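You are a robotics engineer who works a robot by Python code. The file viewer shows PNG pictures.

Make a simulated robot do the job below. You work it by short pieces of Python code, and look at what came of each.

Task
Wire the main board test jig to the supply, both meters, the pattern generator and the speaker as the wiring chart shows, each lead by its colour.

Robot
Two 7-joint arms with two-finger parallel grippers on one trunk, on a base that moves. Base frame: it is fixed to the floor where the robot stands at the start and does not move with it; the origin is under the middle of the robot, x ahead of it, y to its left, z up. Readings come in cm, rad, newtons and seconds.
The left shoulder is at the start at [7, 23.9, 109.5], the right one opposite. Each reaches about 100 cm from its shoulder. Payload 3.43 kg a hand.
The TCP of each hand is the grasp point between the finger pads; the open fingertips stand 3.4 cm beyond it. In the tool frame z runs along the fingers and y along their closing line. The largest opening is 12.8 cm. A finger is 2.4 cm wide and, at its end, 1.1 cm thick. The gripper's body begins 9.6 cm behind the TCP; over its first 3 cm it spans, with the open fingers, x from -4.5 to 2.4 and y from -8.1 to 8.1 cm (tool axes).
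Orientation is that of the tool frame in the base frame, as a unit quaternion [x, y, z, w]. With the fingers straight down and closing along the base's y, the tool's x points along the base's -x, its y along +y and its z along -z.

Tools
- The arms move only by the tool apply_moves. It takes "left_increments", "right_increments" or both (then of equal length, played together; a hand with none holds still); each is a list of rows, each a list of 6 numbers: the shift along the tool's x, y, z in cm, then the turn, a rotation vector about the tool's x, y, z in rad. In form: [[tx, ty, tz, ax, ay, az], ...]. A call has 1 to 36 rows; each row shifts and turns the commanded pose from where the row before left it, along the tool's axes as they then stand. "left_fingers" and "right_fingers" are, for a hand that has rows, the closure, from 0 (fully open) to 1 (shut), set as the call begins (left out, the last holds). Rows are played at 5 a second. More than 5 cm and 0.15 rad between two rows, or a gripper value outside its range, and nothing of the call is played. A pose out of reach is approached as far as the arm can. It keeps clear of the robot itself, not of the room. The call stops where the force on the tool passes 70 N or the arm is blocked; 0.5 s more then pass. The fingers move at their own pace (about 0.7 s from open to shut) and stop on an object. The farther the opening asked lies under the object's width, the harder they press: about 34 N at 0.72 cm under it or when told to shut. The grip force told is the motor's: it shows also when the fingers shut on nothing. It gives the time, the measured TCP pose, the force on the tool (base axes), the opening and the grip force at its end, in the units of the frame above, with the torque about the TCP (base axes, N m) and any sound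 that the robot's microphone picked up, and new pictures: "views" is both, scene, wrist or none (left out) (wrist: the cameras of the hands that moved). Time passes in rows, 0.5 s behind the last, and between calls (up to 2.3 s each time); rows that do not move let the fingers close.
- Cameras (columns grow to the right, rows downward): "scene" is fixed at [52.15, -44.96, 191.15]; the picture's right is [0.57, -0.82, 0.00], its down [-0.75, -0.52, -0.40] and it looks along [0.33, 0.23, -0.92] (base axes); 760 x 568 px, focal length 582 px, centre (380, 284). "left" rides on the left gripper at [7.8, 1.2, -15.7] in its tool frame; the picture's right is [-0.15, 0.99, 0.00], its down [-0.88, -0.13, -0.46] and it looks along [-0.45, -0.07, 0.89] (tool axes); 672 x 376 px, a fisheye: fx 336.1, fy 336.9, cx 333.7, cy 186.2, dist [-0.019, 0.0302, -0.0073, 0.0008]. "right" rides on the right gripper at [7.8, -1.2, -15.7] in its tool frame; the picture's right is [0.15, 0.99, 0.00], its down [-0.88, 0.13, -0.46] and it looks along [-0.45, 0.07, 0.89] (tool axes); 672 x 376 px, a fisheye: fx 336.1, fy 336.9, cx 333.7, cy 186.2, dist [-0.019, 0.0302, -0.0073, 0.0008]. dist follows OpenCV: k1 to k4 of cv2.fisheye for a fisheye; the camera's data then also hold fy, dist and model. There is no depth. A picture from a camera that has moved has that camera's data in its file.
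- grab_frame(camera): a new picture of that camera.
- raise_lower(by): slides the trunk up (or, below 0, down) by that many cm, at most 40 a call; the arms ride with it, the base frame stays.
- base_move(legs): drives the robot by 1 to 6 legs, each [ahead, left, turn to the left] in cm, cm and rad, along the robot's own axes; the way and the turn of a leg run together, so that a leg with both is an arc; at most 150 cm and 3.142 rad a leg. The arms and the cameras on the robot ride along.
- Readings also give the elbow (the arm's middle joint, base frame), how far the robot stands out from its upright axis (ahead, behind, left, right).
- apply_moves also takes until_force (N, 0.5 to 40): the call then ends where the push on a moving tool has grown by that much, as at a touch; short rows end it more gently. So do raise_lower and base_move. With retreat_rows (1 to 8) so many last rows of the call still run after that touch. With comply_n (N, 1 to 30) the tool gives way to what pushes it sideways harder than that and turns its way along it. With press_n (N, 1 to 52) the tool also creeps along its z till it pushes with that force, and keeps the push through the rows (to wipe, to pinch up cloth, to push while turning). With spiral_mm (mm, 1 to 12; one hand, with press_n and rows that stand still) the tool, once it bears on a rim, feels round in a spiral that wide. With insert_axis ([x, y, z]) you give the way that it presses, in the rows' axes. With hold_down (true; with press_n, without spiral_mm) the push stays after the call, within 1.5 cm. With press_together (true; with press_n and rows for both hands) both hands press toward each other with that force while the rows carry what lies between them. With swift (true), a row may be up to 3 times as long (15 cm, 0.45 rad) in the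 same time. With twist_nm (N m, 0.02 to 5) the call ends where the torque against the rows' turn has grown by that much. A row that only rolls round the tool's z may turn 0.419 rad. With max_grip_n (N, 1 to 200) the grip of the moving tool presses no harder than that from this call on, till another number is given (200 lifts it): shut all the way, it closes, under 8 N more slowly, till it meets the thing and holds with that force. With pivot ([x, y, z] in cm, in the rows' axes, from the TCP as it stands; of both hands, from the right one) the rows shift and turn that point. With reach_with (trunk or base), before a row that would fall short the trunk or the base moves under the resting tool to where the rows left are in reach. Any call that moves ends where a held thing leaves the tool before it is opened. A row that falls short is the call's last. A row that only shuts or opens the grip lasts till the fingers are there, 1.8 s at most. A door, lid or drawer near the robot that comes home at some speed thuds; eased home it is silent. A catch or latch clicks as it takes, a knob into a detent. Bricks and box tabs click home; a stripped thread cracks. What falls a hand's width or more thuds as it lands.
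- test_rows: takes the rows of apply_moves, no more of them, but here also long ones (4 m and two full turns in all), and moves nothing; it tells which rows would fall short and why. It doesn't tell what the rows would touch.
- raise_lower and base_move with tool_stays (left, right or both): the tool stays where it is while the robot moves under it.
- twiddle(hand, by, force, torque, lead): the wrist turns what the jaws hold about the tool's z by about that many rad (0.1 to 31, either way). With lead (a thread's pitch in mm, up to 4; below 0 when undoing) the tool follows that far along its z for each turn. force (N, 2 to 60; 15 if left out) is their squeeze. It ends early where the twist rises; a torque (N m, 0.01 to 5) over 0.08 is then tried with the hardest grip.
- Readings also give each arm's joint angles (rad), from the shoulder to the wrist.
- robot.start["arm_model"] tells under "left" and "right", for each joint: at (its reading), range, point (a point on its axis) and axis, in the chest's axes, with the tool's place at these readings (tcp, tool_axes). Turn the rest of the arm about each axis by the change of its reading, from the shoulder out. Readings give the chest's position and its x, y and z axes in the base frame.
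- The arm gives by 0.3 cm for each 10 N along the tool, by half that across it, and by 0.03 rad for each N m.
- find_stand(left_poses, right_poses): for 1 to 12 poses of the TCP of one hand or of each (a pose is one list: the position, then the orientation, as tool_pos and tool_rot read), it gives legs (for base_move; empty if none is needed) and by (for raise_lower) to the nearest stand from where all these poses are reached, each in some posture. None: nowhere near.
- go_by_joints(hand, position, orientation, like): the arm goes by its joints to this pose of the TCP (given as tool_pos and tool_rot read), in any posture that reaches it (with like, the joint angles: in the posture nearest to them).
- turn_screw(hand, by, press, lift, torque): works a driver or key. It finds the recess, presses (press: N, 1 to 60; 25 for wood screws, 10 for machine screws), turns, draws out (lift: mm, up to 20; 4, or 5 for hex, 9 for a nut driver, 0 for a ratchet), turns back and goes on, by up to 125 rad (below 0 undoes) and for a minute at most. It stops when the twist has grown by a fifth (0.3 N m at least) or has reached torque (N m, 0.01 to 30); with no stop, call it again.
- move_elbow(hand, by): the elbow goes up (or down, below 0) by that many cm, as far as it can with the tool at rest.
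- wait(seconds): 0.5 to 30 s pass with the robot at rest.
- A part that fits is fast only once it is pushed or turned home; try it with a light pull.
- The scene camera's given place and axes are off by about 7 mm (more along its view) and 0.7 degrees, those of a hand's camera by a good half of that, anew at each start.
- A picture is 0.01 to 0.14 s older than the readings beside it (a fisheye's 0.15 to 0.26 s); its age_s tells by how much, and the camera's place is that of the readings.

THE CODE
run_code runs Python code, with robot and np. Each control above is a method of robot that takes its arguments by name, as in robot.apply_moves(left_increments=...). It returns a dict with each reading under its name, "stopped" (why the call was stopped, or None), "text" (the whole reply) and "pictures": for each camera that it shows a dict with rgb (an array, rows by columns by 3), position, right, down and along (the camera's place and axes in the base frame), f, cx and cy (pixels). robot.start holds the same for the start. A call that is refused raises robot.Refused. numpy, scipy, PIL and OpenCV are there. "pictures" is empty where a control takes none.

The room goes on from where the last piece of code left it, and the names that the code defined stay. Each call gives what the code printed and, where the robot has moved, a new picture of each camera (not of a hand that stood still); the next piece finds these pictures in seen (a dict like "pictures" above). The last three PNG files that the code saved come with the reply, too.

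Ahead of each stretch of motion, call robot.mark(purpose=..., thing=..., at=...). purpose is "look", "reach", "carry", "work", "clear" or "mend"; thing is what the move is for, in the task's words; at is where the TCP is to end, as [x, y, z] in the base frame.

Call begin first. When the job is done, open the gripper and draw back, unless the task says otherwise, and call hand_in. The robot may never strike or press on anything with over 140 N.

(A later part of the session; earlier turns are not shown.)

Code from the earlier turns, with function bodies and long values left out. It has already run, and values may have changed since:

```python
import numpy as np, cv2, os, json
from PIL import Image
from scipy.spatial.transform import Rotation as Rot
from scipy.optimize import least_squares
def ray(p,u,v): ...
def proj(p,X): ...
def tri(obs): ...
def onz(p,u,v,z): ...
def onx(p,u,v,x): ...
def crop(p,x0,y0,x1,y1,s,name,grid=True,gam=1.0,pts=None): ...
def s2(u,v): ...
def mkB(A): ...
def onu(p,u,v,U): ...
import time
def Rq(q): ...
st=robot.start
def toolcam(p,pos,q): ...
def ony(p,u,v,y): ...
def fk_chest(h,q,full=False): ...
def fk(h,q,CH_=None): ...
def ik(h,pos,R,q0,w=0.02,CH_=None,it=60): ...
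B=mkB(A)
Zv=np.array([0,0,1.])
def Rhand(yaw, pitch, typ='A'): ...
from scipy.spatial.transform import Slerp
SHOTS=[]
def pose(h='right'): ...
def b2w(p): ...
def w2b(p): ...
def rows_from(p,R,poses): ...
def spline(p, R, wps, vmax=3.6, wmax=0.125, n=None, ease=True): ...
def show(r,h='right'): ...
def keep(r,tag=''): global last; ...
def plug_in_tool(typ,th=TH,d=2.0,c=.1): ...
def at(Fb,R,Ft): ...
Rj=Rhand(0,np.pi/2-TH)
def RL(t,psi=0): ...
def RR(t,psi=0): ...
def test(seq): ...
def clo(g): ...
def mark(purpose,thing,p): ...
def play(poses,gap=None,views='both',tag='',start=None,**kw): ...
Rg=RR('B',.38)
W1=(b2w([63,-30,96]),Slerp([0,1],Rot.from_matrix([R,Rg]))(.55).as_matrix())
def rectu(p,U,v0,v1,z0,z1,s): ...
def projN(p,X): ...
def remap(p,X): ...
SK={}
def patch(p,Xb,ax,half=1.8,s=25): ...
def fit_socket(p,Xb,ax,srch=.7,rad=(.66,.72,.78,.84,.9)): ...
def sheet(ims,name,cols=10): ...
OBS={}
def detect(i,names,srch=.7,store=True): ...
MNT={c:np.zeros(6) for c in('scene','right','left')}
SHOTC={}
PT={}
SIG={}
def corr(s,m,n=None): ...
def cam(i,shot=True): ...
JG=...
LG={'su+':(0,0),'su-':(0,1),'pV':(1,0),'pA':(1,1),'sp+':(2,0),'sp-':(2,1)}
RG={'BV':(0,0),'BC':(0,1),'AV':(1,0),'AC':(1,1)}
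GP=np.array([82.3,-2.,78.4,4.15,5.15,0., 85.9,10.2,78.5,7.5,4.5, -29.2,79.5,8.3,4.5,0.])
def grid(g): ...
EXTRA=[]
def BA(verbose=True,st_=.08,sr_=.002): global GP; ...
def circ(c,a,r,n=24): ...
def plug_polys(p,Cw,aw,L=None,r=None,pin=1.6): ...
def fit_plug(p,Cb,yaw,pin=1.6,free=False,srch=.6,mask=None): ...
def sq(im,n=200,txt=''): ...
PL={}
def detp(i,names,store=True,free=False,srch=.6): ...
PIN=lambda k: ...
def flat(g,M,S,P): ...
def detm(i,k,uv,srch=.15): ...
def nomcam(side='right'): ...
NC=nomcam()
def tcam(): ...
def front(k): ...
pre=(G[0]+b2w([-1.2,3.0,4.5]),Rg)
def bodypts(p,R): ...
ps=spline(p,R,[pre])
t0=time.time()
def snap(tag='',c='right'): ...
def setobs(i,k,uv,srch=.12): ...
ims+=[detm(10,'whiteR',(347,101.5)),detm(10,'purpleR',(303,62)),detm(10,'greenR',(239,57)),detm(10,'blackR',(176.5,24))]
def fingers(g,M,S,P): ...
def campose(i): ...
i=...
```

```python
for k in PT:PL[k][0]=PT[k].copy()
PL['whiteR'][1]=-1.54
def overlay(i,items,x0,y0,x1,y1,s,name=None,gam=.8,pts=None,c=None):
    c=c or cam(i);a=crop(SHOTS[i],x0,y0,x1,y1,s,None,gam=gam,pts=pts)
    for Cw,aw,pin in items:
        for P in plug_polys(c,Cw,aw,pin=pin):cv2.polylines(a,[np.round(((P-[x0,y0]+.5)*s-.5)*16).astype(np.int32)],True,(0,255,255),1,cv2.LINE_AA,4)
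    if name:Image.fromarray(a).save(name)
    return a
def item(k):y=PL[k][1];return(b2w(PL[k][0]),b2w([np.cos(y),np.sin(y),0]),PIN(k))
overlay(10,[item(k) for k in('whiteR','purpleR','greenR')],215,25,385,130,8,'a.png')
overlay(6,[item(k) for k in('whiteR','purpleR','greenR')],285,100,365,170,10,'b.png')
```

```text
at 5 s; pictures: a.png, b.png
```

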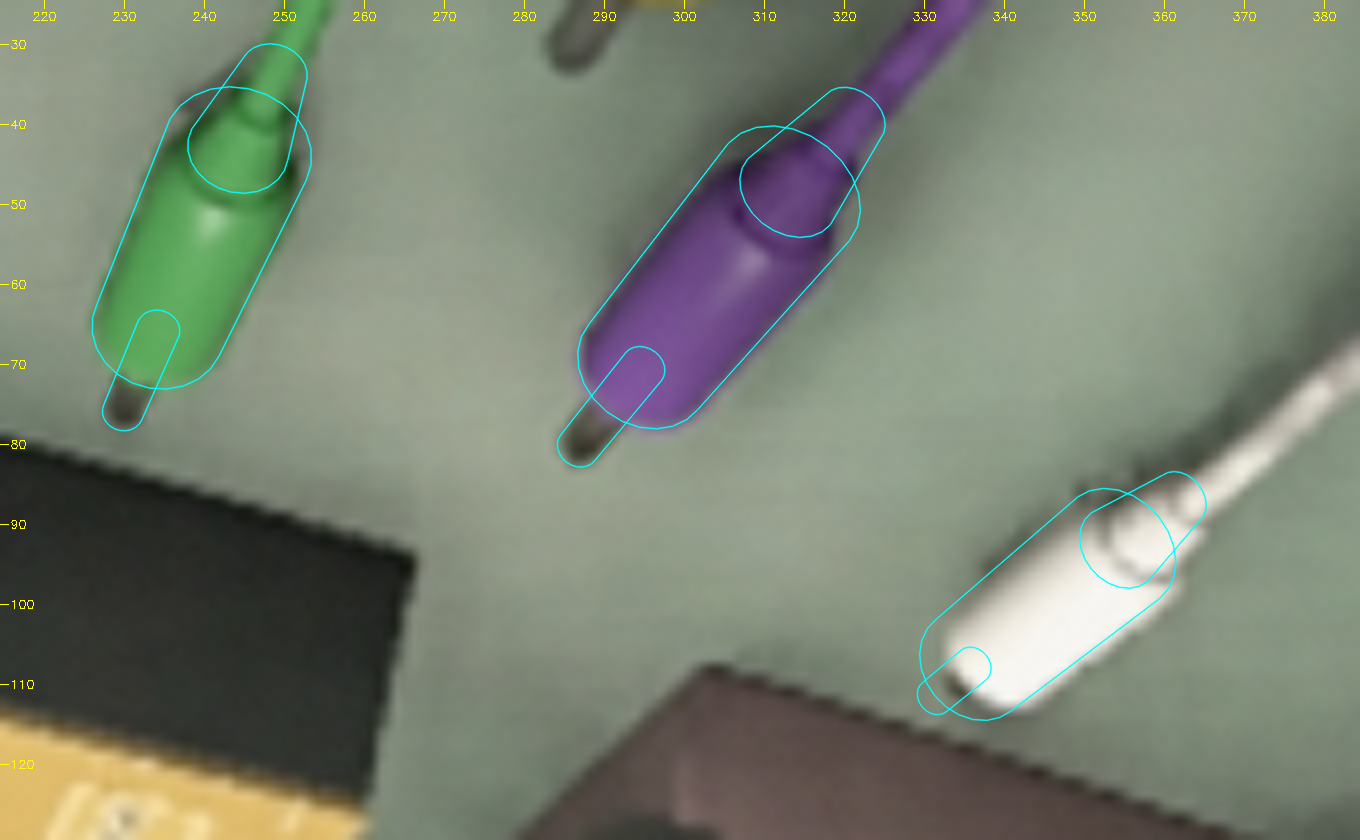

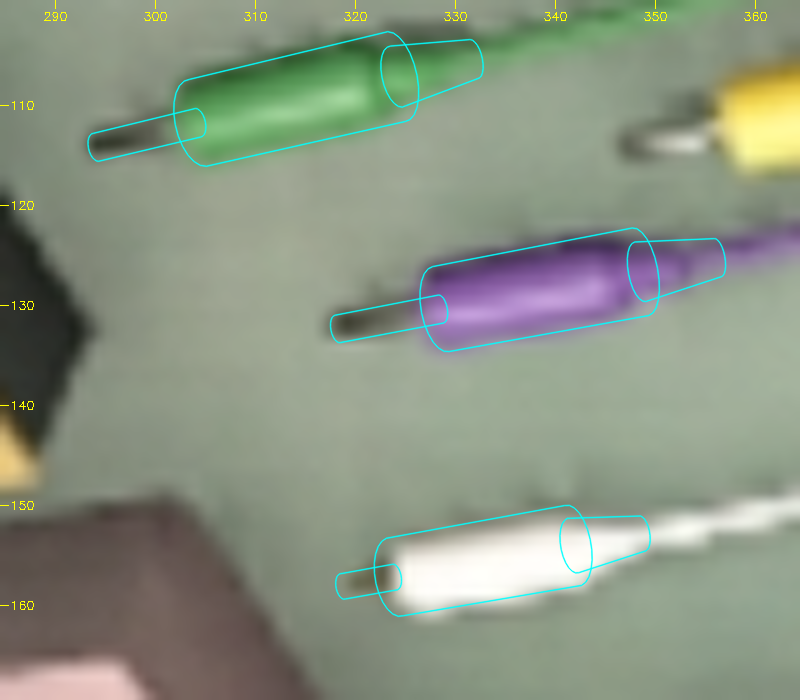

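```python
LB_=2.7;RBODY=.57
def plug_polys(p,Cw,aw,L=None,r=None,pin=1.6):
    L=L or LB_;r=r or RBODY;F=Cw+aw*L/2;T=Cw-aw*L/2
    parts=[np.vstack([circ(F,aw,r),circ(T+aw*.1,aw,r),circ(T-aw*.1,aw,r*.75)]),np.vstack([circ(T,aw,r*.72),circ(T-aw*1.1,aw,.25)]),np.vstack([circ(F,aw,.19),circ(F+aw*pin,aw,.19)])]
    return [cv2.convexHull(projN(p,q).astype(np.float32))[:,0] for q in parts]
ims=[]
for (i,k) in list(OBS):
    if k in PL and (i,k)!=(0,'greyL'):
        uv=OBS[(i,k)] if (i,k)!=(10,'whiteR') else (347,101.5)
        ims.append(detm(i,k,uv))
sheet(ims,'a.png',10);BA();print(PT['whiteR'],PT['purpleR'])
```

```text
cost 19.524680266569405 237
GP [ 83.81   -1.121  77.114   4.17    5.206  -0.008  87.043  10.897  77.907   7.719   4.64  -29.432  78.043   8.456   4.632   0.004] 
 sd [0.187 0.175 0.252 0.037 0.025 0.004 0.227 0.365 0.331 0.092 0.048 0.138 0.239 0.057 0.034 0.1  ]
MNT {'scene': array([ 0.203, -0.08 ,  0.187,  0.007,  0.004,  0.003]), 'right': array([ 0.14 ,  0.412,  0.977, -0.001,  0.003,  0.002]), 'left': array([ 0.485, -0.055,  0.003, -0.002,  0.005,  0.008])} 
 sd right [0.069 0.175 0.17  0.003 0.003 0.002]
0 rms 0.12 None {}
6 rms 0.12 [ 0.013  0.035  0.077 -0.002 -0.     0.   ] {}
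7 rms 0.16 [0.001 0.001 0.002 0.    0.    0.   ] {}
2 rms 0.18 [ 0.026 -0.005 -0.002 -0.     0.001  0.001] {}
1 rms 0.13 [-0.014 -0.05  -0.007  0.002 -0.     0.   ] {}
10 rms 0.16 [-0.022  0.021 -0.048  0.     0.001 -0.001] {}
[ 82.14 -43.82  74.8 ] [ 77.32 -41.05  74.79]
at 5 s; pictures: a.png
```

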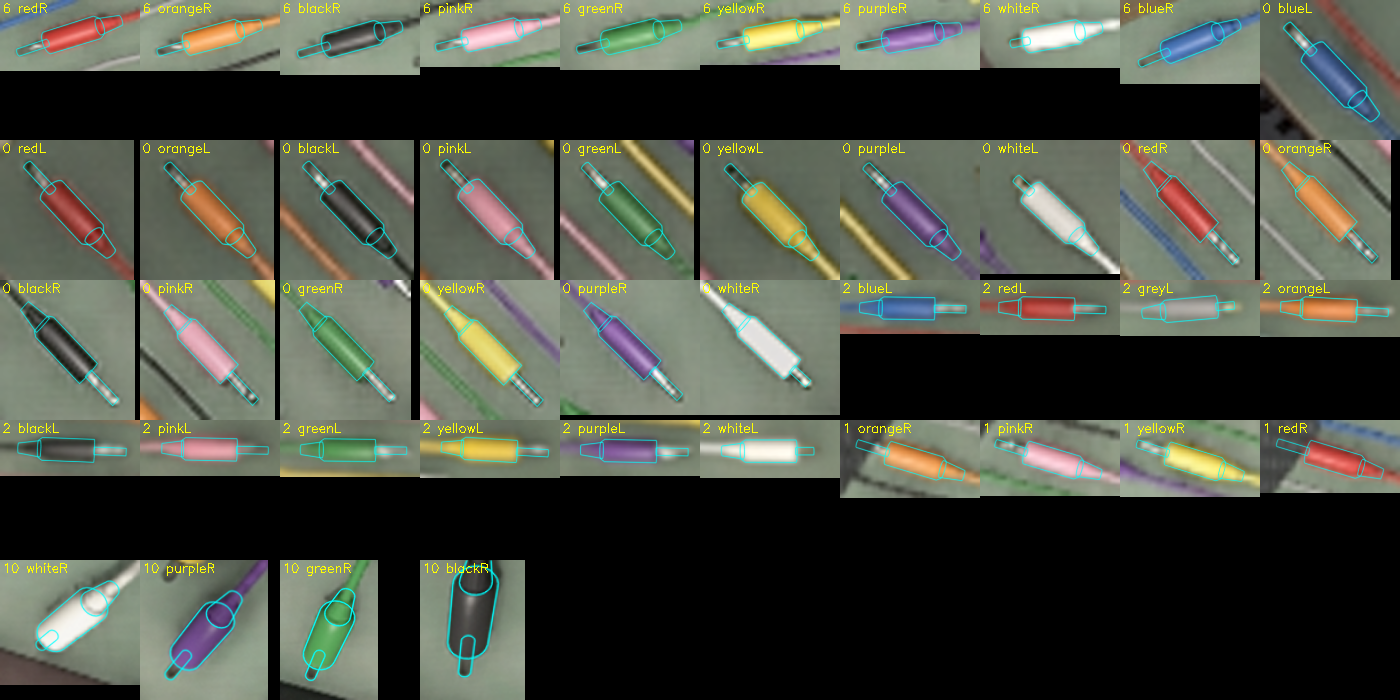

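```python
for k in PT:PL[k][0]=PT[k].copy()
def tpose(i):
    c=cam(i);T=tcam();Rc=np.column_stack([c['right'],c['down'],c['along']]);Rn=np.column_stack([T['right'],T['down'],T['along']]);R=Rc@Rn.T
    U,_,V=np.linalg.svd(R);R=U@V
    return np.array(c['position'])-R@T['position'],R
ZB=74.22;DG=1.9
def grasp_pose(k,R,typ,c=.1,d=None):
    C,y=PL[k];a=np.array([np.cos(y),np.sin(y),0]);P=C+a*(LB_/2-(d or DG));P[2]=ZB+c
    return b2w(P)-R@np.array([-1.2 if typ=='A' else 1.2,0,3.4]),R
G=grasp_pose('whiteR',Rg,'B',c=0);p,R=tpose(10);print(w2b(p),w2b(G[0]),bodypts(*G))
up=lambda g,h:(g[0]+Zv*h,g[1])
ps=spline(p,R,[(G[0]+b2w([-.1,.3,2.0]),Rg),up(G,.7)],vmax=1.5,ease=False)+[up(G,h) for h in np.arange(.55,-.6,-.1)]
r=play(ps,start=(p,R),until_force=3.,tag='touch whiteR')
i=snap('touch whiteR');print(w2b(campose(i)[0]))
overlay(i,[item('whiteR')],250,80,420,220,7,'a.png')
```

```text
[ 78.93 -38.34  82.33] [ 81.45 -41.57  77.32] {'railF+': array([ 84.92, -30.6 ,  81.66]), 'railF-': array([ 71.37, -36.02,  81.66]), 'railB+': array([ 86.07, -33.47,  85.33]), 'railB-': array([ 72.51, -38.88,  85.33]), 'cam': array([ 73.49, -24.88,  79.76]), 'cam2': array([ 72.39, -22.15,  80.92]), 'wrist': array([ 74.74, -24.78,  92.49])}
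  shot 11 scene touch whiteR
  shot 12 right touch whiteR
t=10.9 stop=stopped in row 17 (right hand): the force on the tool changed by as much as was asked; the commanded pose now lies on the row's line, as far along as the tool got right tcpB=[ 81.54 -41.6   77.1 ] zB=[ 0.29 -0.71 -0.64] F=[-0.64 -0.93  2.1 ] gap=3.23 grip=0.4 q=[ 1.47  0.76 -1.89  1.28 -2.34  1.56 -1.06] elbB=[ 48.77 -42.77 105.18]
   right joints allow a turn about the tool's z of: [4.363, -2.094] | stopped in row 17 (right hand): the force on the tool changed by as much as was asked; the commanded pose now lies on the row's line, as far along as the tool got
   err [ 0.1  -0.02  0.33] [0.002, -0.003, -0.0] rows 17
  shot 13 right touch whiteR
[ 81.59 -41.55  77.21]
at 11 s; pictures: scene, right, a.png
```

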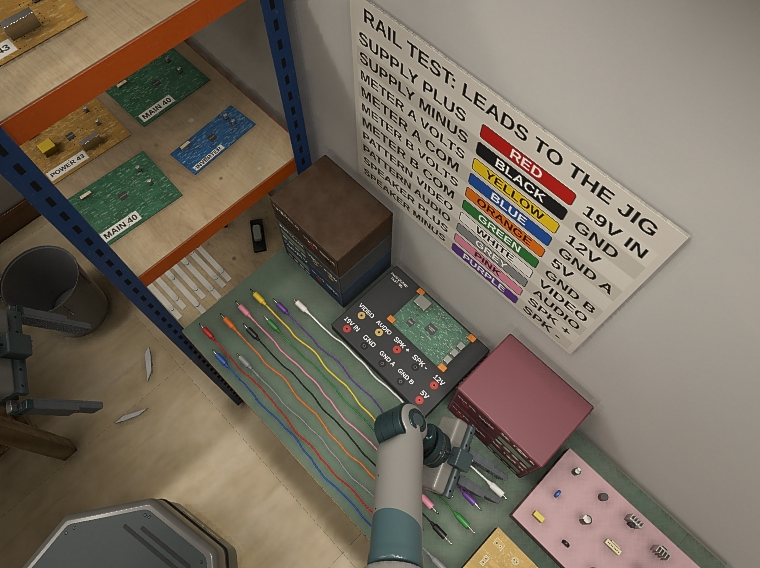

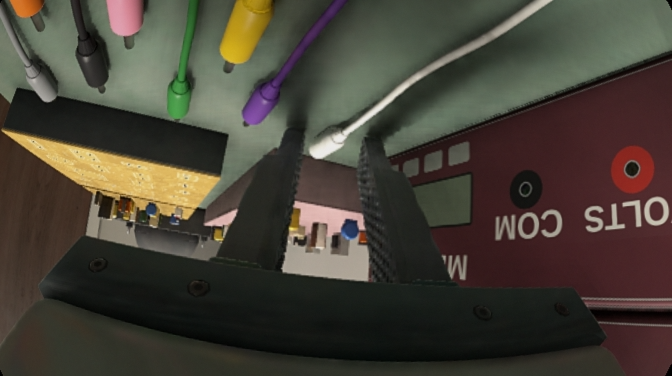

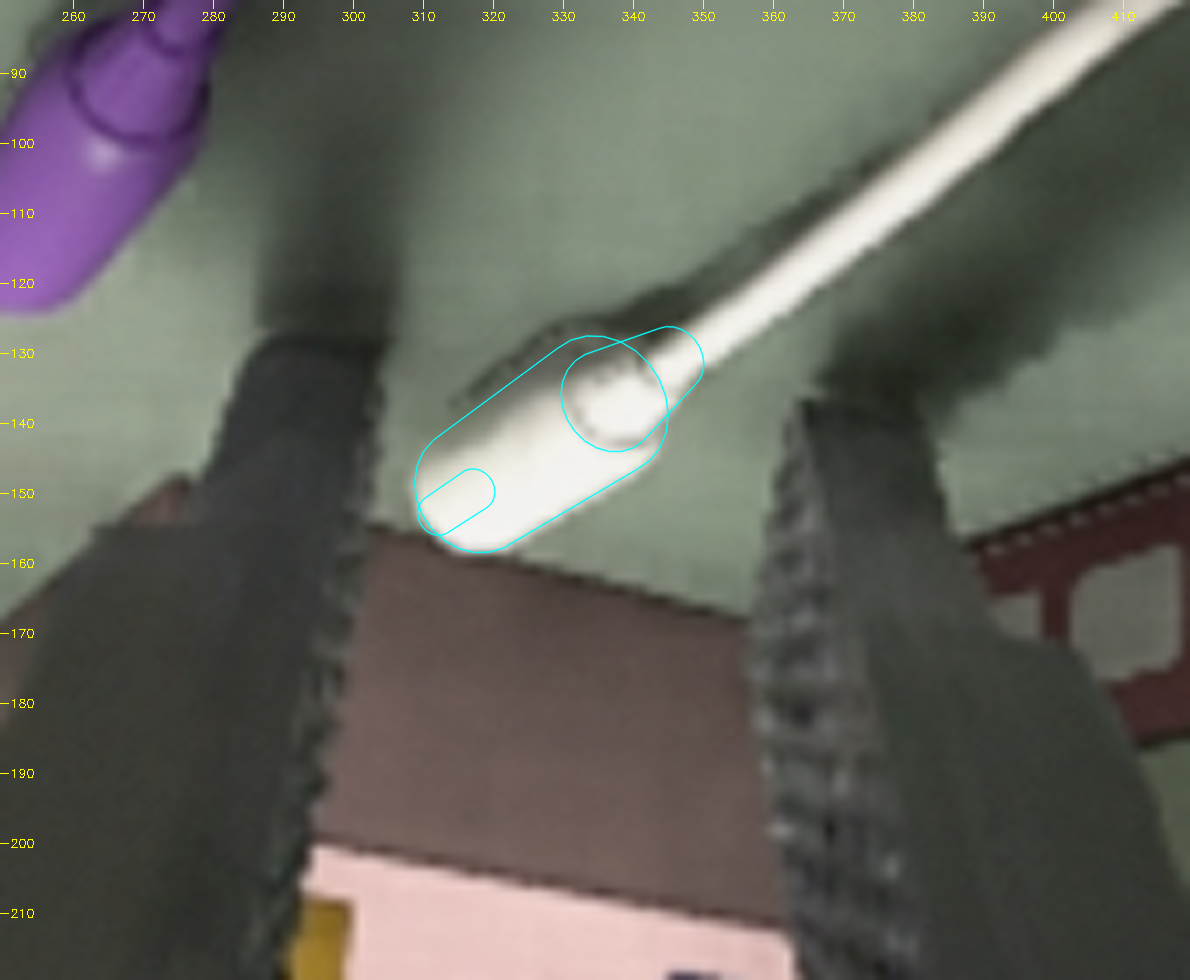

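```python
ims=[setobs(13,'BV',(632,169)),setobs(13,'BC',(526,189)),detm(13,'purpleR',(261,102)),detm(13,'greenR',(178.5,98)),detm(13,'blackR',(92,65)),detm(13,'whiteR',(327,143))]
sheet(ims,'b.png');BA()
for k in PT:PL[k][0]=PT[k].copy()
p,R=tpose(13);print(w2b(p),PT['whiteR'])
r=play([(p+Zv*.05,R)]*4,start=(p,R),gap=0,tag='grip whiteR')
i=snap('grip whiteR')
crop(SHOTS[i],250,80,420,220,7,'a.png')
```

```text
13 BV [631.76 168.89] [ 0.   -0.04  0.03] 0.813
13 BC [525.   188.93] [ 0.   -0.02  0.01] 0.809
cost 20.847759715812543 255
GP [ 83.824  -1.112  77.169   4.172   5.207  -0.008  87.091  10.885  77.928   7.725   4.645 -29.434  78.061   8.478   4.638   0.004] 
 sd [0.172 0.168 0.226 0.035 0.022 0.003 0.206 0.361 0.327 0.091 0.047 0.132 0.211 0.045 0.029 0.1  ]
MNT {'scene': array([ 0.189, -0.084,  0.142,  0.007,  0.004,  0.004]), 'right': array([ 0.135,  0.415,  0.939, -0.002,  0.003,  0.003]), 'left': array([ 0.485, -0.025, -0.021, -0.002,  0.005,  0.008])} 
 sd right [0.065 0.171 0.161 0.002 0.003 0.002]
0 rms 0.12 None {}
6 rms 0.13 [ 0.008  0.041  0.083 -0.002 -0.001  0.   ] {}
7 rms 0.16 [0.001 0.001 0.002 0.    0.    0.   ] {}
2 rms 0.18 [ 0.026 -0.003 -0.002 -0.     0.001  0.001] {}
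1 rms 0.13 [-0.013 -0.051 -0.006  0.002 -0.     0.   ] {}
10 rms 0.2 [-0.022  0.044 -0.029  0.     0.001 -0.002] {}
13 rms 0.11 [-0.    -0.027 -0.024 -0.    -0.     0.001] {}
[ 81.57 -41.52  77.2 ] [ 82.13 -43.81  74.86]
  shot 14 scene grip whiteR
  shot 15 right grip whiteR
t=12.2 stop=None right tcpB=[ 81.51 -41.57  77.1 ] zB=[ 0.28 -0.71 -0.64] F=[-1.11  0.5   0.6 ] gap=1.04 grip=33.8 q=[ 1.47  0.76 -1.89  1.29 -2.34  1.56 -1.06] elbB=[ 48.77 -42.77 105.18]
   right joints allow a turn about the tool's z of: [4.363, -2.094]
   err [-0.06 -0.05 -0.15] [0.001, 0.002, -0.003] rows 4
  shot 16 right grip whiteR
at 12 s; pictures: scene, right, b.png, a.png
```

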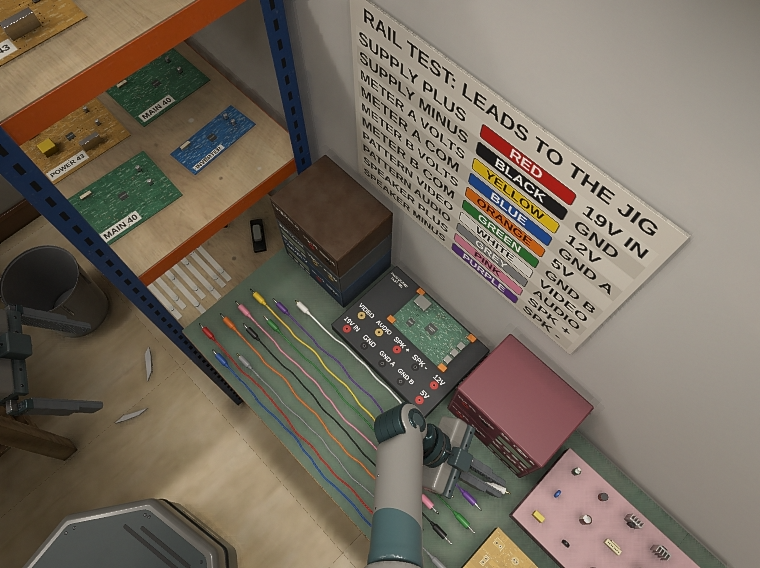

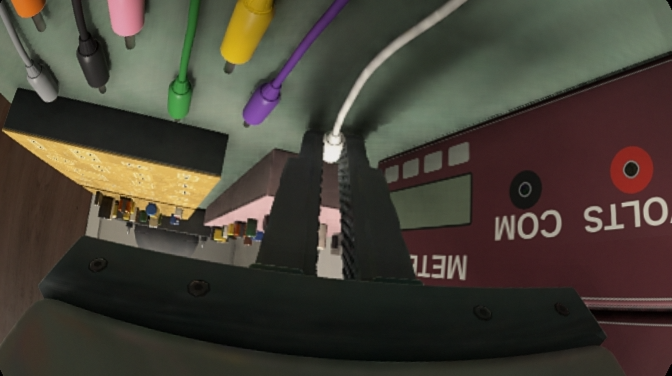

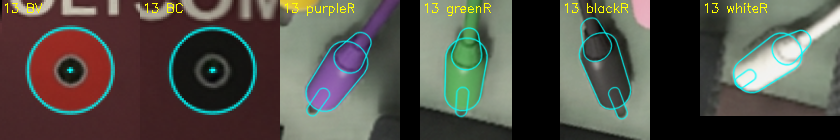

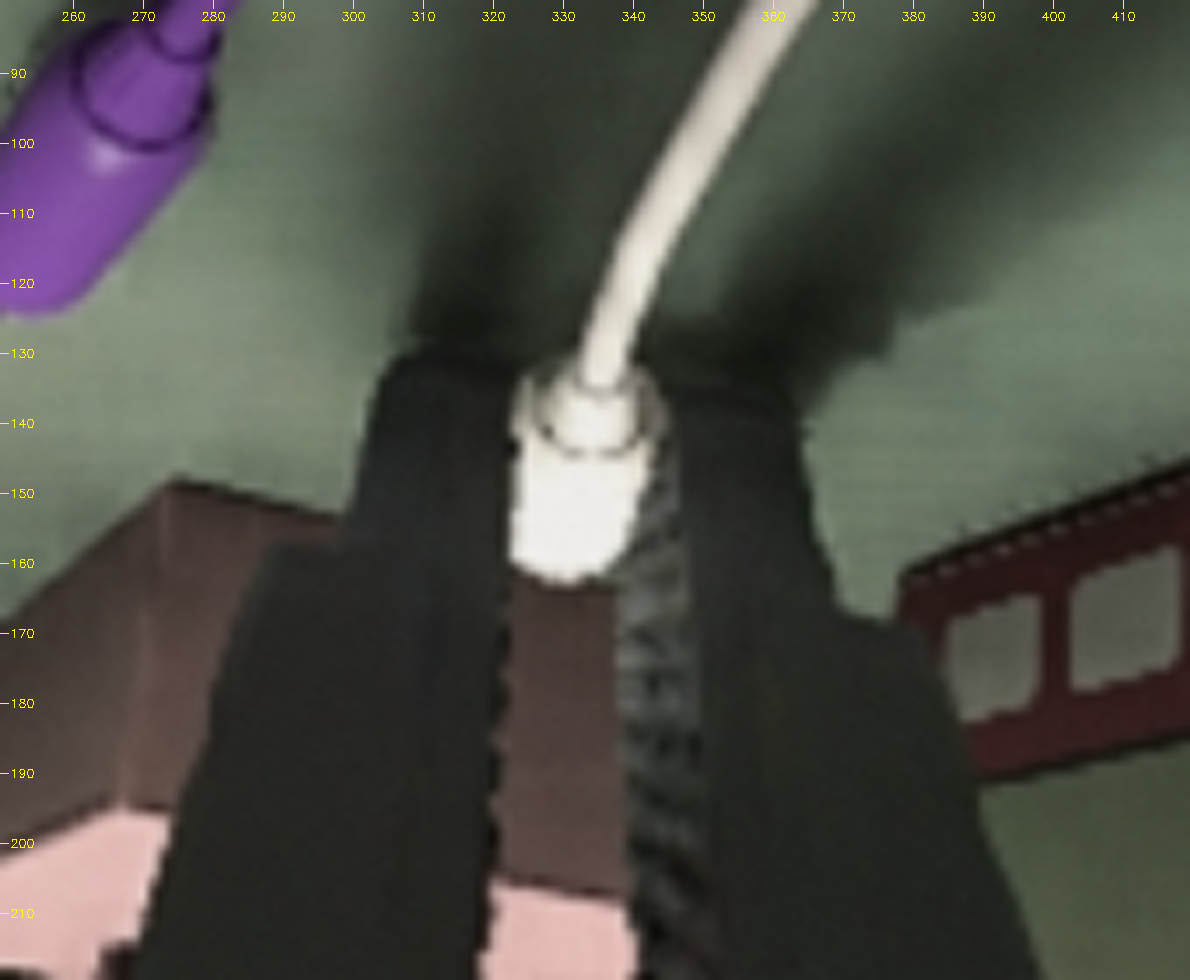

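```python
def inhand(k,i,typ):
    p,R=tpose(i);C,y=PL[k];a=np.array([np.cos(y),np.sin(y),0]);P=R.T@(b2w(C+a*(LB_/2-DG))-p);P[1]=0
    ax=np.cross([0,1,0],R.T@Zv);ax/=np.linalg.norm(ax);ax*=np.sign(ax[2])
    return P+ax*DG,ax
HF,HA=inhand('whiteR',13,'B');print(HF,HA,np.degrees(np.arctan2(HA[0],HA[2])))
def ovh(i,name,pin,box=(280,100,390,200),s=8,pts=None,gam=.8):
    return overlay(i,[(HF-HA*LB_/2,HA,pin)],*box,s,name,c=tcam(),pts=pts,gam=gam)
ovh(16,'a.png',.9)
BOX={'Lstack':([87.1,3.2,70],[102,21.8,97.8]),'Rstack':([87.1,-46.3,70],[102,-27.3,91.3]),'jig':([82.1,-25.5,70],[102,1.6,77.2]),'board':([90,-22,70],[102,-4,79]),'wall':([101.5,-200,0],[120,200,250]),
'bench':([58,-200,60],[102,23.5,74.2]),'shelf':([54,24,0],[102,120,250]),'pinkblock':([79,-90,70],[102,-48,78]),'yboard':([60,-90,70],[77.5,-47,77.5])}
def boxpts(lo,hi,n=(2,2,2)): return np.array(np.meshgrid(*[np.linspace(a,b,m) for a,b,m in zip(lo,hi,n)])).reshape(3,-1).T
HB=np.vstack([boxpts([-2.4,-7.3,-12.6],[2.4,7.3,-9.6],(2,7,2)),boxpts([-4.5,-2.5,-14],[-2.4,2.5,-9.6]),boxpts([6,-3.2,-19.5],[10.8,.8,-14.8]),boxpts([-5,-5,-29],[5,5,-19],(3,3,2)),boxpts([-1.2,-3.3,-9.6],[1.2,3.3,-3],(2,2,3))])
def clear(poses):
    out={}
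    for j,(p,R) in enumerate(poses):
        X=(p+HB@R.T)@B
        for k,(lo,hi) in BOX.items():
            d=np.linalg.norm(np.maximum(np.maximum(np.array(lo)-X,X-np.array(hi)),0),axis=1).min()
            if d<out.get(k,(3.5,))[0]:out[k]=(round(float(d),1),j)
    return out
def Rfor(R0_,axw):
    a=R0_@HA;v=np.cross(a,axw);s=np.linalg.norm(v)
    return Rot.from_rotvec(v/max(s,1e-9)*np.arctan2(s,a@axw)).as_matrix()@R0_
def mid(Ra,Rb,f): return Slerp([0,1],Rot.from_matrix([Ra,Rb]))(f).as_matrix()
def held(Fb,R): return (b2w(Fb)-R@HF,R)
p,R=tpose(13);Rj_=Rfor(Rj,-Zv);S=SK['VIDEO'][0];print(S)
wps=[(p+b2w([-1.5,1.2,3]),R),held([79,-32,83],mid(R,Rj_,.35)),held([82,-12,84.5],mid(R,Rj_,.9)),held(S+[-2.5,-1.5,6],Rj_)]
ps=spline(p,R,wps);print(len(ps),clear(ps));print(robot.test_rows(right_increments=rows_from(p,R,ps))['text'])
```

```text
[-0.59  0.    4.35] [-0.64  0.    0.77] -39.97314388570375
[88.   -1.15 77.17]
22 {'Rstack': (1.9, 0)}
every row is in reach
at 12 s; pictures: scene, a.png
```

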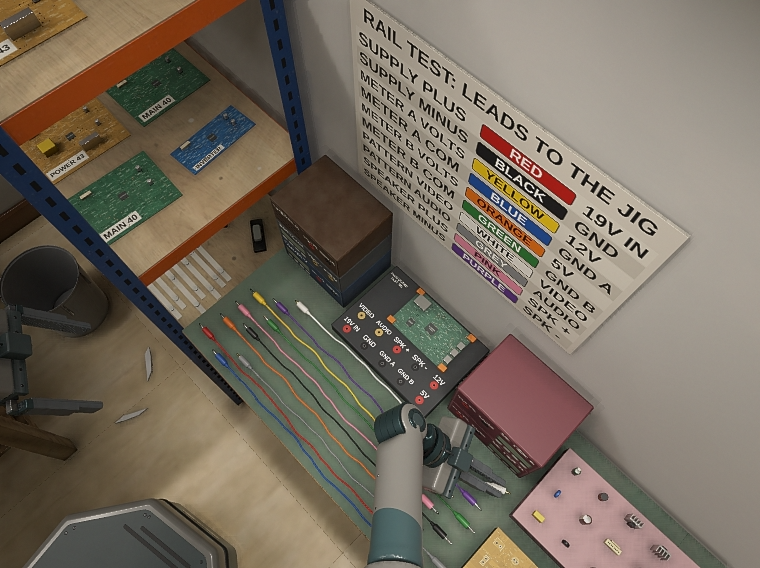

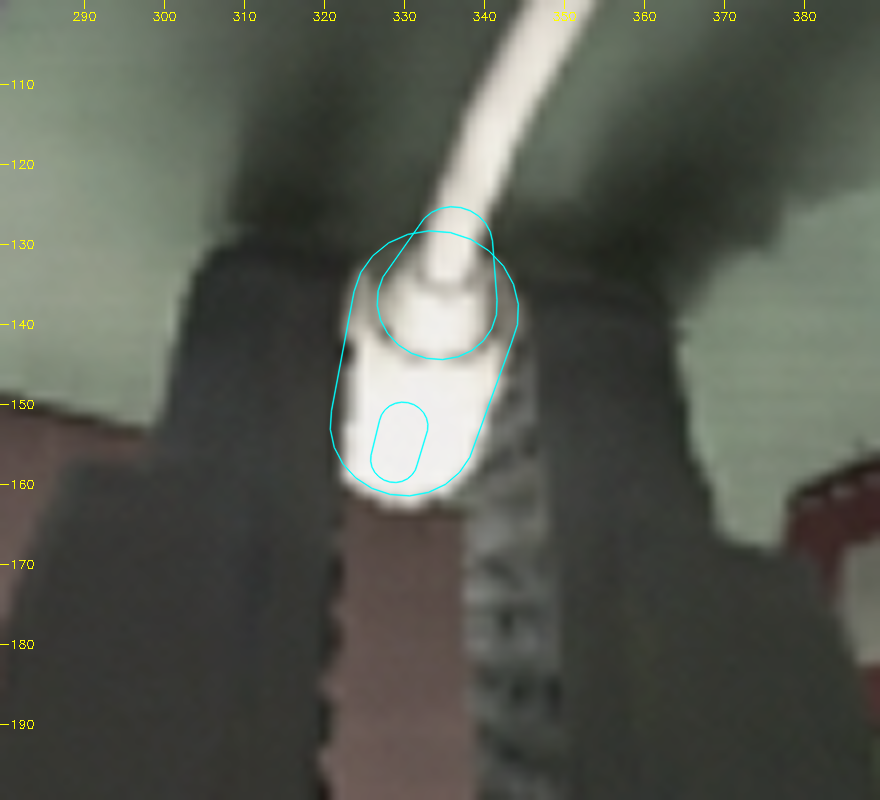

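```python
print(clear([held(S,Rj_)]))
mark('carry','white lead plug to jig VIDEO',held(S,Rj_)[0])
r=play(ps,start=(p,R),tag='over VIDEO')
i=snap('over VIDEO')
ovh(i,'a.png',.9,box=(150,40,600,290),s=3,pts=[proj(cam(i),b2w(SK[k][0])) for k in SK])
```

```text
{'Lstack': (2.7, 0)}
  shot 17 scene over VIDEO
  shot 18 right over VIDEO
t=17.1 stop=None right tcpB=[83.09 -2.69 86.81] zB=[ 0.64  0.   -0.77] F=[-0.14  0.18 -0.5 ] gap=1.04 grip=34.3 q=[ 1.3   0.49 -1.26  1.55 -2.46  1.46  1.17] elbB=[ 51.99 -32.42 100.25]
   right joints allow a turn about the tool's z of: [2.269, -4.712]
   err [-0.07 -0.04 -0.07] [0.004, 0.001, -0.001] rows 22
  shot 19 right over VIDEO
at 17 s; pictures: scene, right, a.png
```

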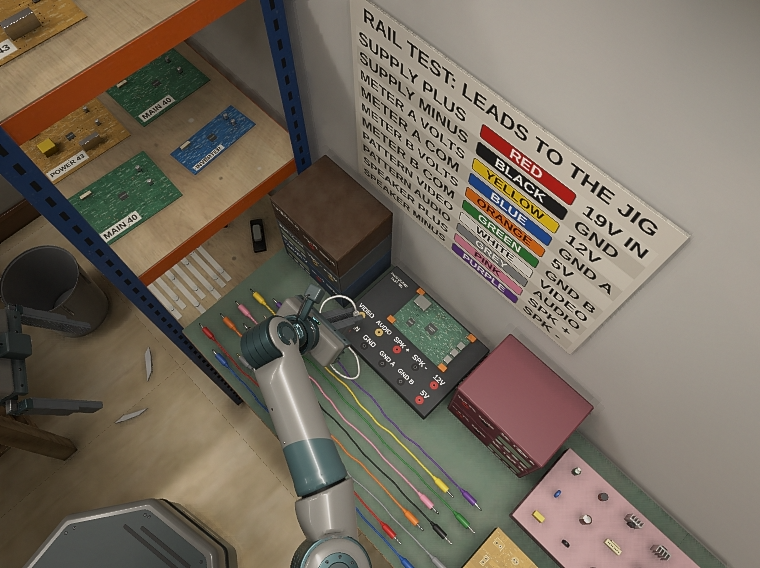

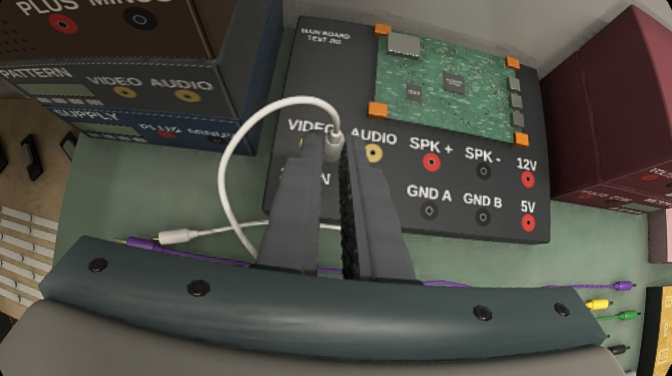

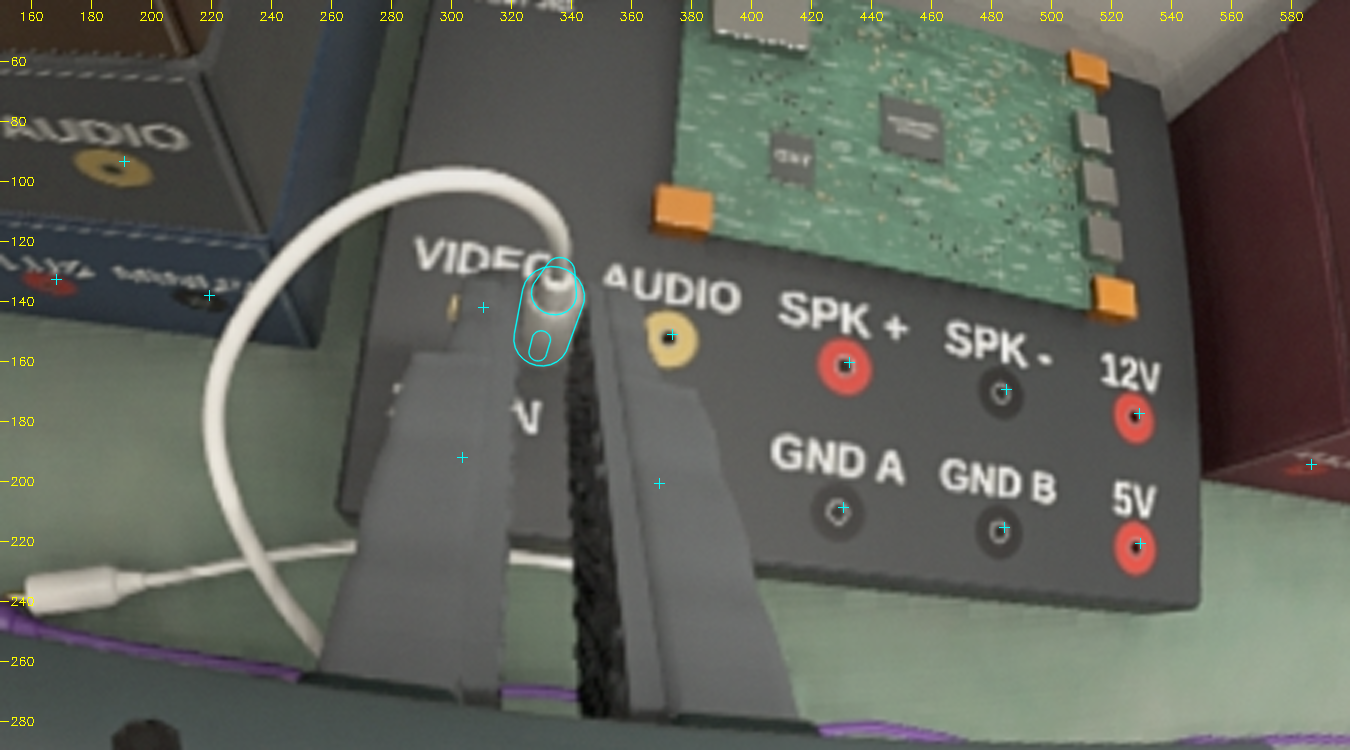

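```python
ims=[setobs(19,k,uv) for k,uv in [('AUDIO',(373,152.5)),('SPK+',(431,161.5)),('SPK-',(483.3,170.5)),('12V',(527.5,178.5)),('GNDA',(428.7,210.5)),('GNDB',(482.5,216.5)),('5V',(528,222)),('pA',(187.5,95.5)),('pV',(124.5,92)),('su+',(166.5,133.5)),('sp+',(63.5,24.5)),('sp-',(142,19.5))]]
ims+=[detm(19,'purpleR',(624,286)),detm(19,'greenR',(630,315))]
sheet(ims,'a.png',7);BA()
for k in SK:print(k,SK[k][0])
ovh(19,'b.png',.9)
```

```text
19 AUDIO [373.54 152.4 ] [-0.14  0.01  0.  ] 0.748
19 SPK+ [431.17 161.77] [-0.16  0.14  0.  ] 0.802
19 SPK- [483.21 170.63] [-0.16  0.18  0.  ] 0.806
19 12V [527.65 179.05] [-0.19  0.21  0.  ] 0.803
19 GNDA [428.91 210.22] [-0.16  0.14  0.  ] 0.815
19 GNDB [482.6 216.8] [-0.16  0.18  0.  ] 0.814
19 5V [528.   222.29] [-0.17  0.22  0.  ] 0.814
19 pA [187.23  95.66] [ 0.    0.36 -0.35] 0.811
19 pV [124.57  91.8 ] [ 0.    0.4  -0.36] 0.815
19 su+ [165.94 134.27] [ 0.    0.44 -0.52] 0.813
19 sp+ [62.53 23.76] [ 0.    0.39 -0.69] 0.824
19 sp- [139.73  18.56] [ 0.    0.34 -0.69] 0.827
cost 43.954579038998446 289
GP [ 83.723  -1.064  77.13    4.192   5.205  -0.007  87.057  11.271  77.878   7.495   4.657 -29.379  77.991   8.493   4.646  -0.018] 
 sd [0.131 0.085 0.171 0.025 0.019 0.002 0.136 0.133 0.216 0.062 0.038 0.092 0.158 0.042 0.027 0.077]
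MNT {'scene': array([ 0.115, -0.07 ,  0.18 ,  0.007,  0.004,  0.002]), 'right': array([ 0.123,  0.362,  0.864, -0.002,  0.004,  0.002]), 'left': array([ 0.543, -0.201,  0.019, -0.002,  0.007,  0.006])} 
 sd right [0.051 0.117 0.119 0.002 0.002 0.002]
0 rms 0.13 None {}
6 rms 0.14 [ 0.021  0.034  0.122 -0.002 -0.001  0.001] {}
7 rms 0.4 [ 0.039 -0.027  0.017  0.001  0.002 -0.   ] {}
2 rms 0.19 [-0.009  0.013 -0.016 -0.001 -0.001  0.001] {}
1 rms 0.11 [-0.004 -0.058 -0.002  0.002 -0.     0.   ] {}
10 rms 0.2 [-0.033  0.036 -0.014  0.     0.001 -0.001] {}
13 rms 0.12 [-0.009 -0.043 -0.006 -0.    -0.     0.001] {}
19 rms 0.43 [-0.021  0.013 -0.081 -0.     0.    -0.001] {'su+': [-0.8, -1.2]}
19V [83.72 -1.06 77.13]
GND [83.69 -6.27 77.13]
GNDA [ 83.65 -11.47  77.13]
GNDB [ 83.61 -16.68  77.13]
5V [ 83.58 -21.88  77.13]
VIDEO [87.91 -1.09 77.13]
AUDIO [87.88 -6.3  77.13]
SPK+ [ 87.84 -11.5   77.13]
SPK- [ 87.8  -16.71  77.13]
12V [ 87.77 -21.91  77.13]
sp+ [87.14 11.25 92.87]
sp- [87.11  6.59 92.87]
pV [87.14 11.25 85.37]
pA [87.11  6.59 85.37]
su+ [87.14 11.25 77.88]
su- [87.11  6.59 77.88]
BV [ 86.84 -29.4   77.99]
BC [ 86.81 -34.05  77.99]
AV [ 86.84 -29.4   86.48]
AC [ 86.81 -34.05  86.48]
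at 17 s; pictures: a.png, b.png
```

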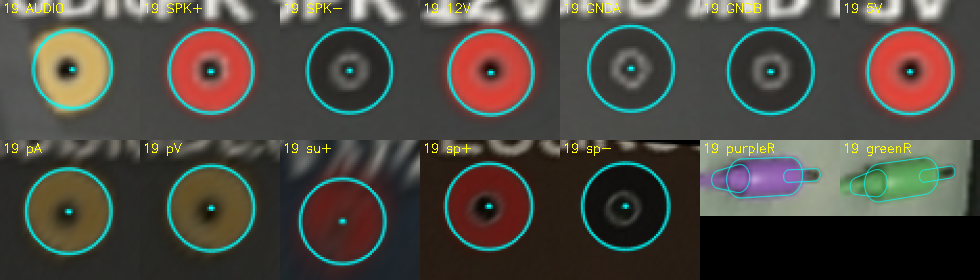

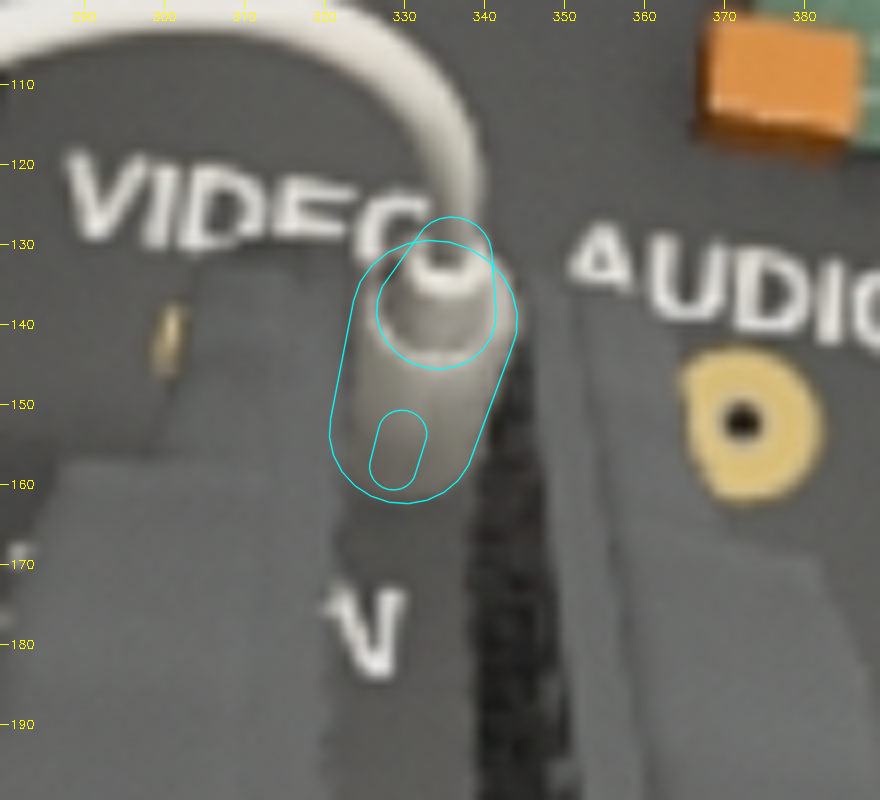

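```python
OBS[(19,'AUDIO')]=np.array([372.3,152.3])
import inspect
GP=np.r_[GP[:16],0.,0.];NG=18
def grid(g):
    o={};c,s=np.cos(g[5]),np.sin(g[5]);eu=np.array([c,s,0]);ev=np.array([-s,c,0]);O=np.array([g[0],g[1],0])
    for k,(a,b) in JG.items():o[k]=O+eu*a*g[3]-ev*b*g[4]+Zv*g[2]
    for k,(a,b) in LG.items():o[k]=O+eu*(g[6]-g[0])+ev*(g[7]-g[1]-b*g[10]+g[17]*(a==0))+Zv*(g[8]+a*g[9]+g[16]*(a==0))
    for k,(a,b) in RG.items():o[k]=O+eu*(g[6]+g[15]-g[0])+ev*(g[11]-g[1]-b*g[14])+Zv*(g[12]+a*g[13])
    return o
def BA(verbose=1,st_=.09,sr_=.002):
    global GP
    shots=sorted({i for i,k in OBS if SHOTS[i]['cam']!='scene'});names=sorted({k for i,k in OBS if k not in SK})
    for k in names:
        if k not in PT: PT[k]=w2b(tri([(cam(i),*uv) for (i,kk),uv in OBS.items() if kk==k])[0])
    x0=np.r_[GP,MNT['scene'],MNT['right'],MNT['left'],*[SHOTC.get(i,np.zeros(6)) for i in shots],*[PT[k] for k in names]]
    by={}
    for (i,k),uv in OBS.items():by.setdefault(i,[]).append((k,uv))
    def unpack(x):
        g=x[:NG];x=x[NG:];M={'scene':x[:6],'right':x[6:12],'left':x[12:18]};S={i:x[18+6*j:24+6*j] for j,i in enumerate(shots)}
        o=18+6*len(shots);P={k:x[o+3*j:o+3*j+3] for j,k in enumerate(names)};return g,M,S,P
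    def res(x,det=False):
        g,M,S,P=unpack(x);X={**grid(g),**P};out=[];D={}
        for i,l in by.items():
            c=corr(SHOTS[i],M[SHOTS[i]['cam']],S.get(i));e=projN(c,np.array([X[k] for k,_ in l])@B.T)-np.array([uv for _,uv in l])
            if det:D[i]={k:np.round(ee,1).tolist() for (k,_),ee in zip(l,e)}
            out.append((e/np.array([SIG.get((i,k),.35 if k in SK else .7) for k,_ in l])[:,None]).ravel())
        if det:return D
        out+=[M['scene']/[.6,.6,1.,.009,.009,.009],M['right']/[.4,.4,.7,.005,.005,.005],M['left']/[.4,.4,.7,.005,.005,.005]]
        out+=[S[i]/[st_,st_,st_,sr_,sr_,sr_] for i in shots];out.append([g[15]/.1,(g[10]-g[14])/.05,(g[9]-7.5)/.5,g[16]/.5,g[17]/.05])
        for f in EXTRA:out.append(np.atleast_1d(f(g,M,S,P)))
        return np.concatenate(out)
    o=least_squares(res,x0,loss='soft_l1',f_scale=2.,x_scale='jac');g,M,S,P=unpack(o.x);GP=g.copy();MNT.update(M);SHOTC.update(S);PT.update(P)
    for k,v in grid(g).items():SK[k]=(v,SK[k][1])
    if verbose:
        with np.printoptions(precision=3):
            print('cost',round(o.cost,1),len(o.fun),'GP',g,'right',M['right'])
            for i,d in res(o.x,True).items():
                e=np.array(list(d.values()));bad={k:v for k,v in d.items() if np.hypot(*v)>1.}
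                if verbose>1 or bad or i==max(by):print(' ',i,'rms',round(float(np.sqrt((e**2).mean())),2),S.get(i),bad)
BA(2)
for k in PT:PL[k][0]=PT[k].copy()
HF,HA=inhand('whiteR',13,'B');print(HF,HA);ovh(19,'b.png',.9)
S=SK['VIDEO'][0];p,R=tpose(19);Rj_=Rfor(Rj,-Zv)
ps=spline(p,R,[held(S+[-.3,-.2,2.6],Rj_),held(S+[0,0,1.35],Rj_)],vmax=1.6)
r=play(ps,start=(p,R),tag='at VIDEO');i=snap('at VIDEO')
ovh(i,'a.png',.9,pts=[proj(cam(i),b2w(SK[k][0])) for k in SK])
```

```text
cost 20.7 291 GP [ 83.746  -1.042  77.133   4.187   5.211  -0.007  87.017  11.117  78.278   7.301   4.629 -29.38   78.003   8.486   4.637   0.015  -0.448  -0.006] right [ 0.105  0.358  0.897 -0.002  0.005  0.002]
  0 rms 0.13 None {}
  6 rms 0.13 [ 0.01   0.041  0.11  -0.002 -0.001  0.001] {}
  7 rms 0.19 [ 0.012 -0.011 -0.001  0.     0.     0.   ] {}
  2 rms 0.18 [ 0.011  0.005 -0.    -0.001  0.     0.001] {}
  1 rms 0.13 [-0.016 -0.062 -0.007  0.002 -0.     0.   ] {}
  10 rms 0.19 [-0.03   0.038 -0.036  0.     0.001 -0.001] {}
  13 rms 0.11 [-0.001 -0.038 -0.03  -0.    -0.     0.001] {}
  19 rms 0.11 [-0.003 -0.008 -0.032 -0.     0.001 -0.001] {}
[-0.52  0.    4.33] [-0.64  0.    0.77]
  shot 20 scene at VIDEO
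  shot 21 right at VIDEO
t=19.3 stop=None right tcpB=[85.81 -1.14 82.31] zB=[ 0.64  0.   -0.77] F=[-0.81 -0.56  1.1 ] gap=1.04 grip=34.0 q=[ 1.26  0.43 -1.28  1.39 -2.5   1.35  1.14] elbB=[ 52.24 -29.5   98.36]
   right joints allow a turn about the tool's z of: [2.094, -4.712]
   err [ 0.26 -0.06  0.17] [0.004, 0.001, 0.001] rows 6
  shot 22 right at VIDEO
at 19 s; pictures: scene, right, b.png, a.png
```

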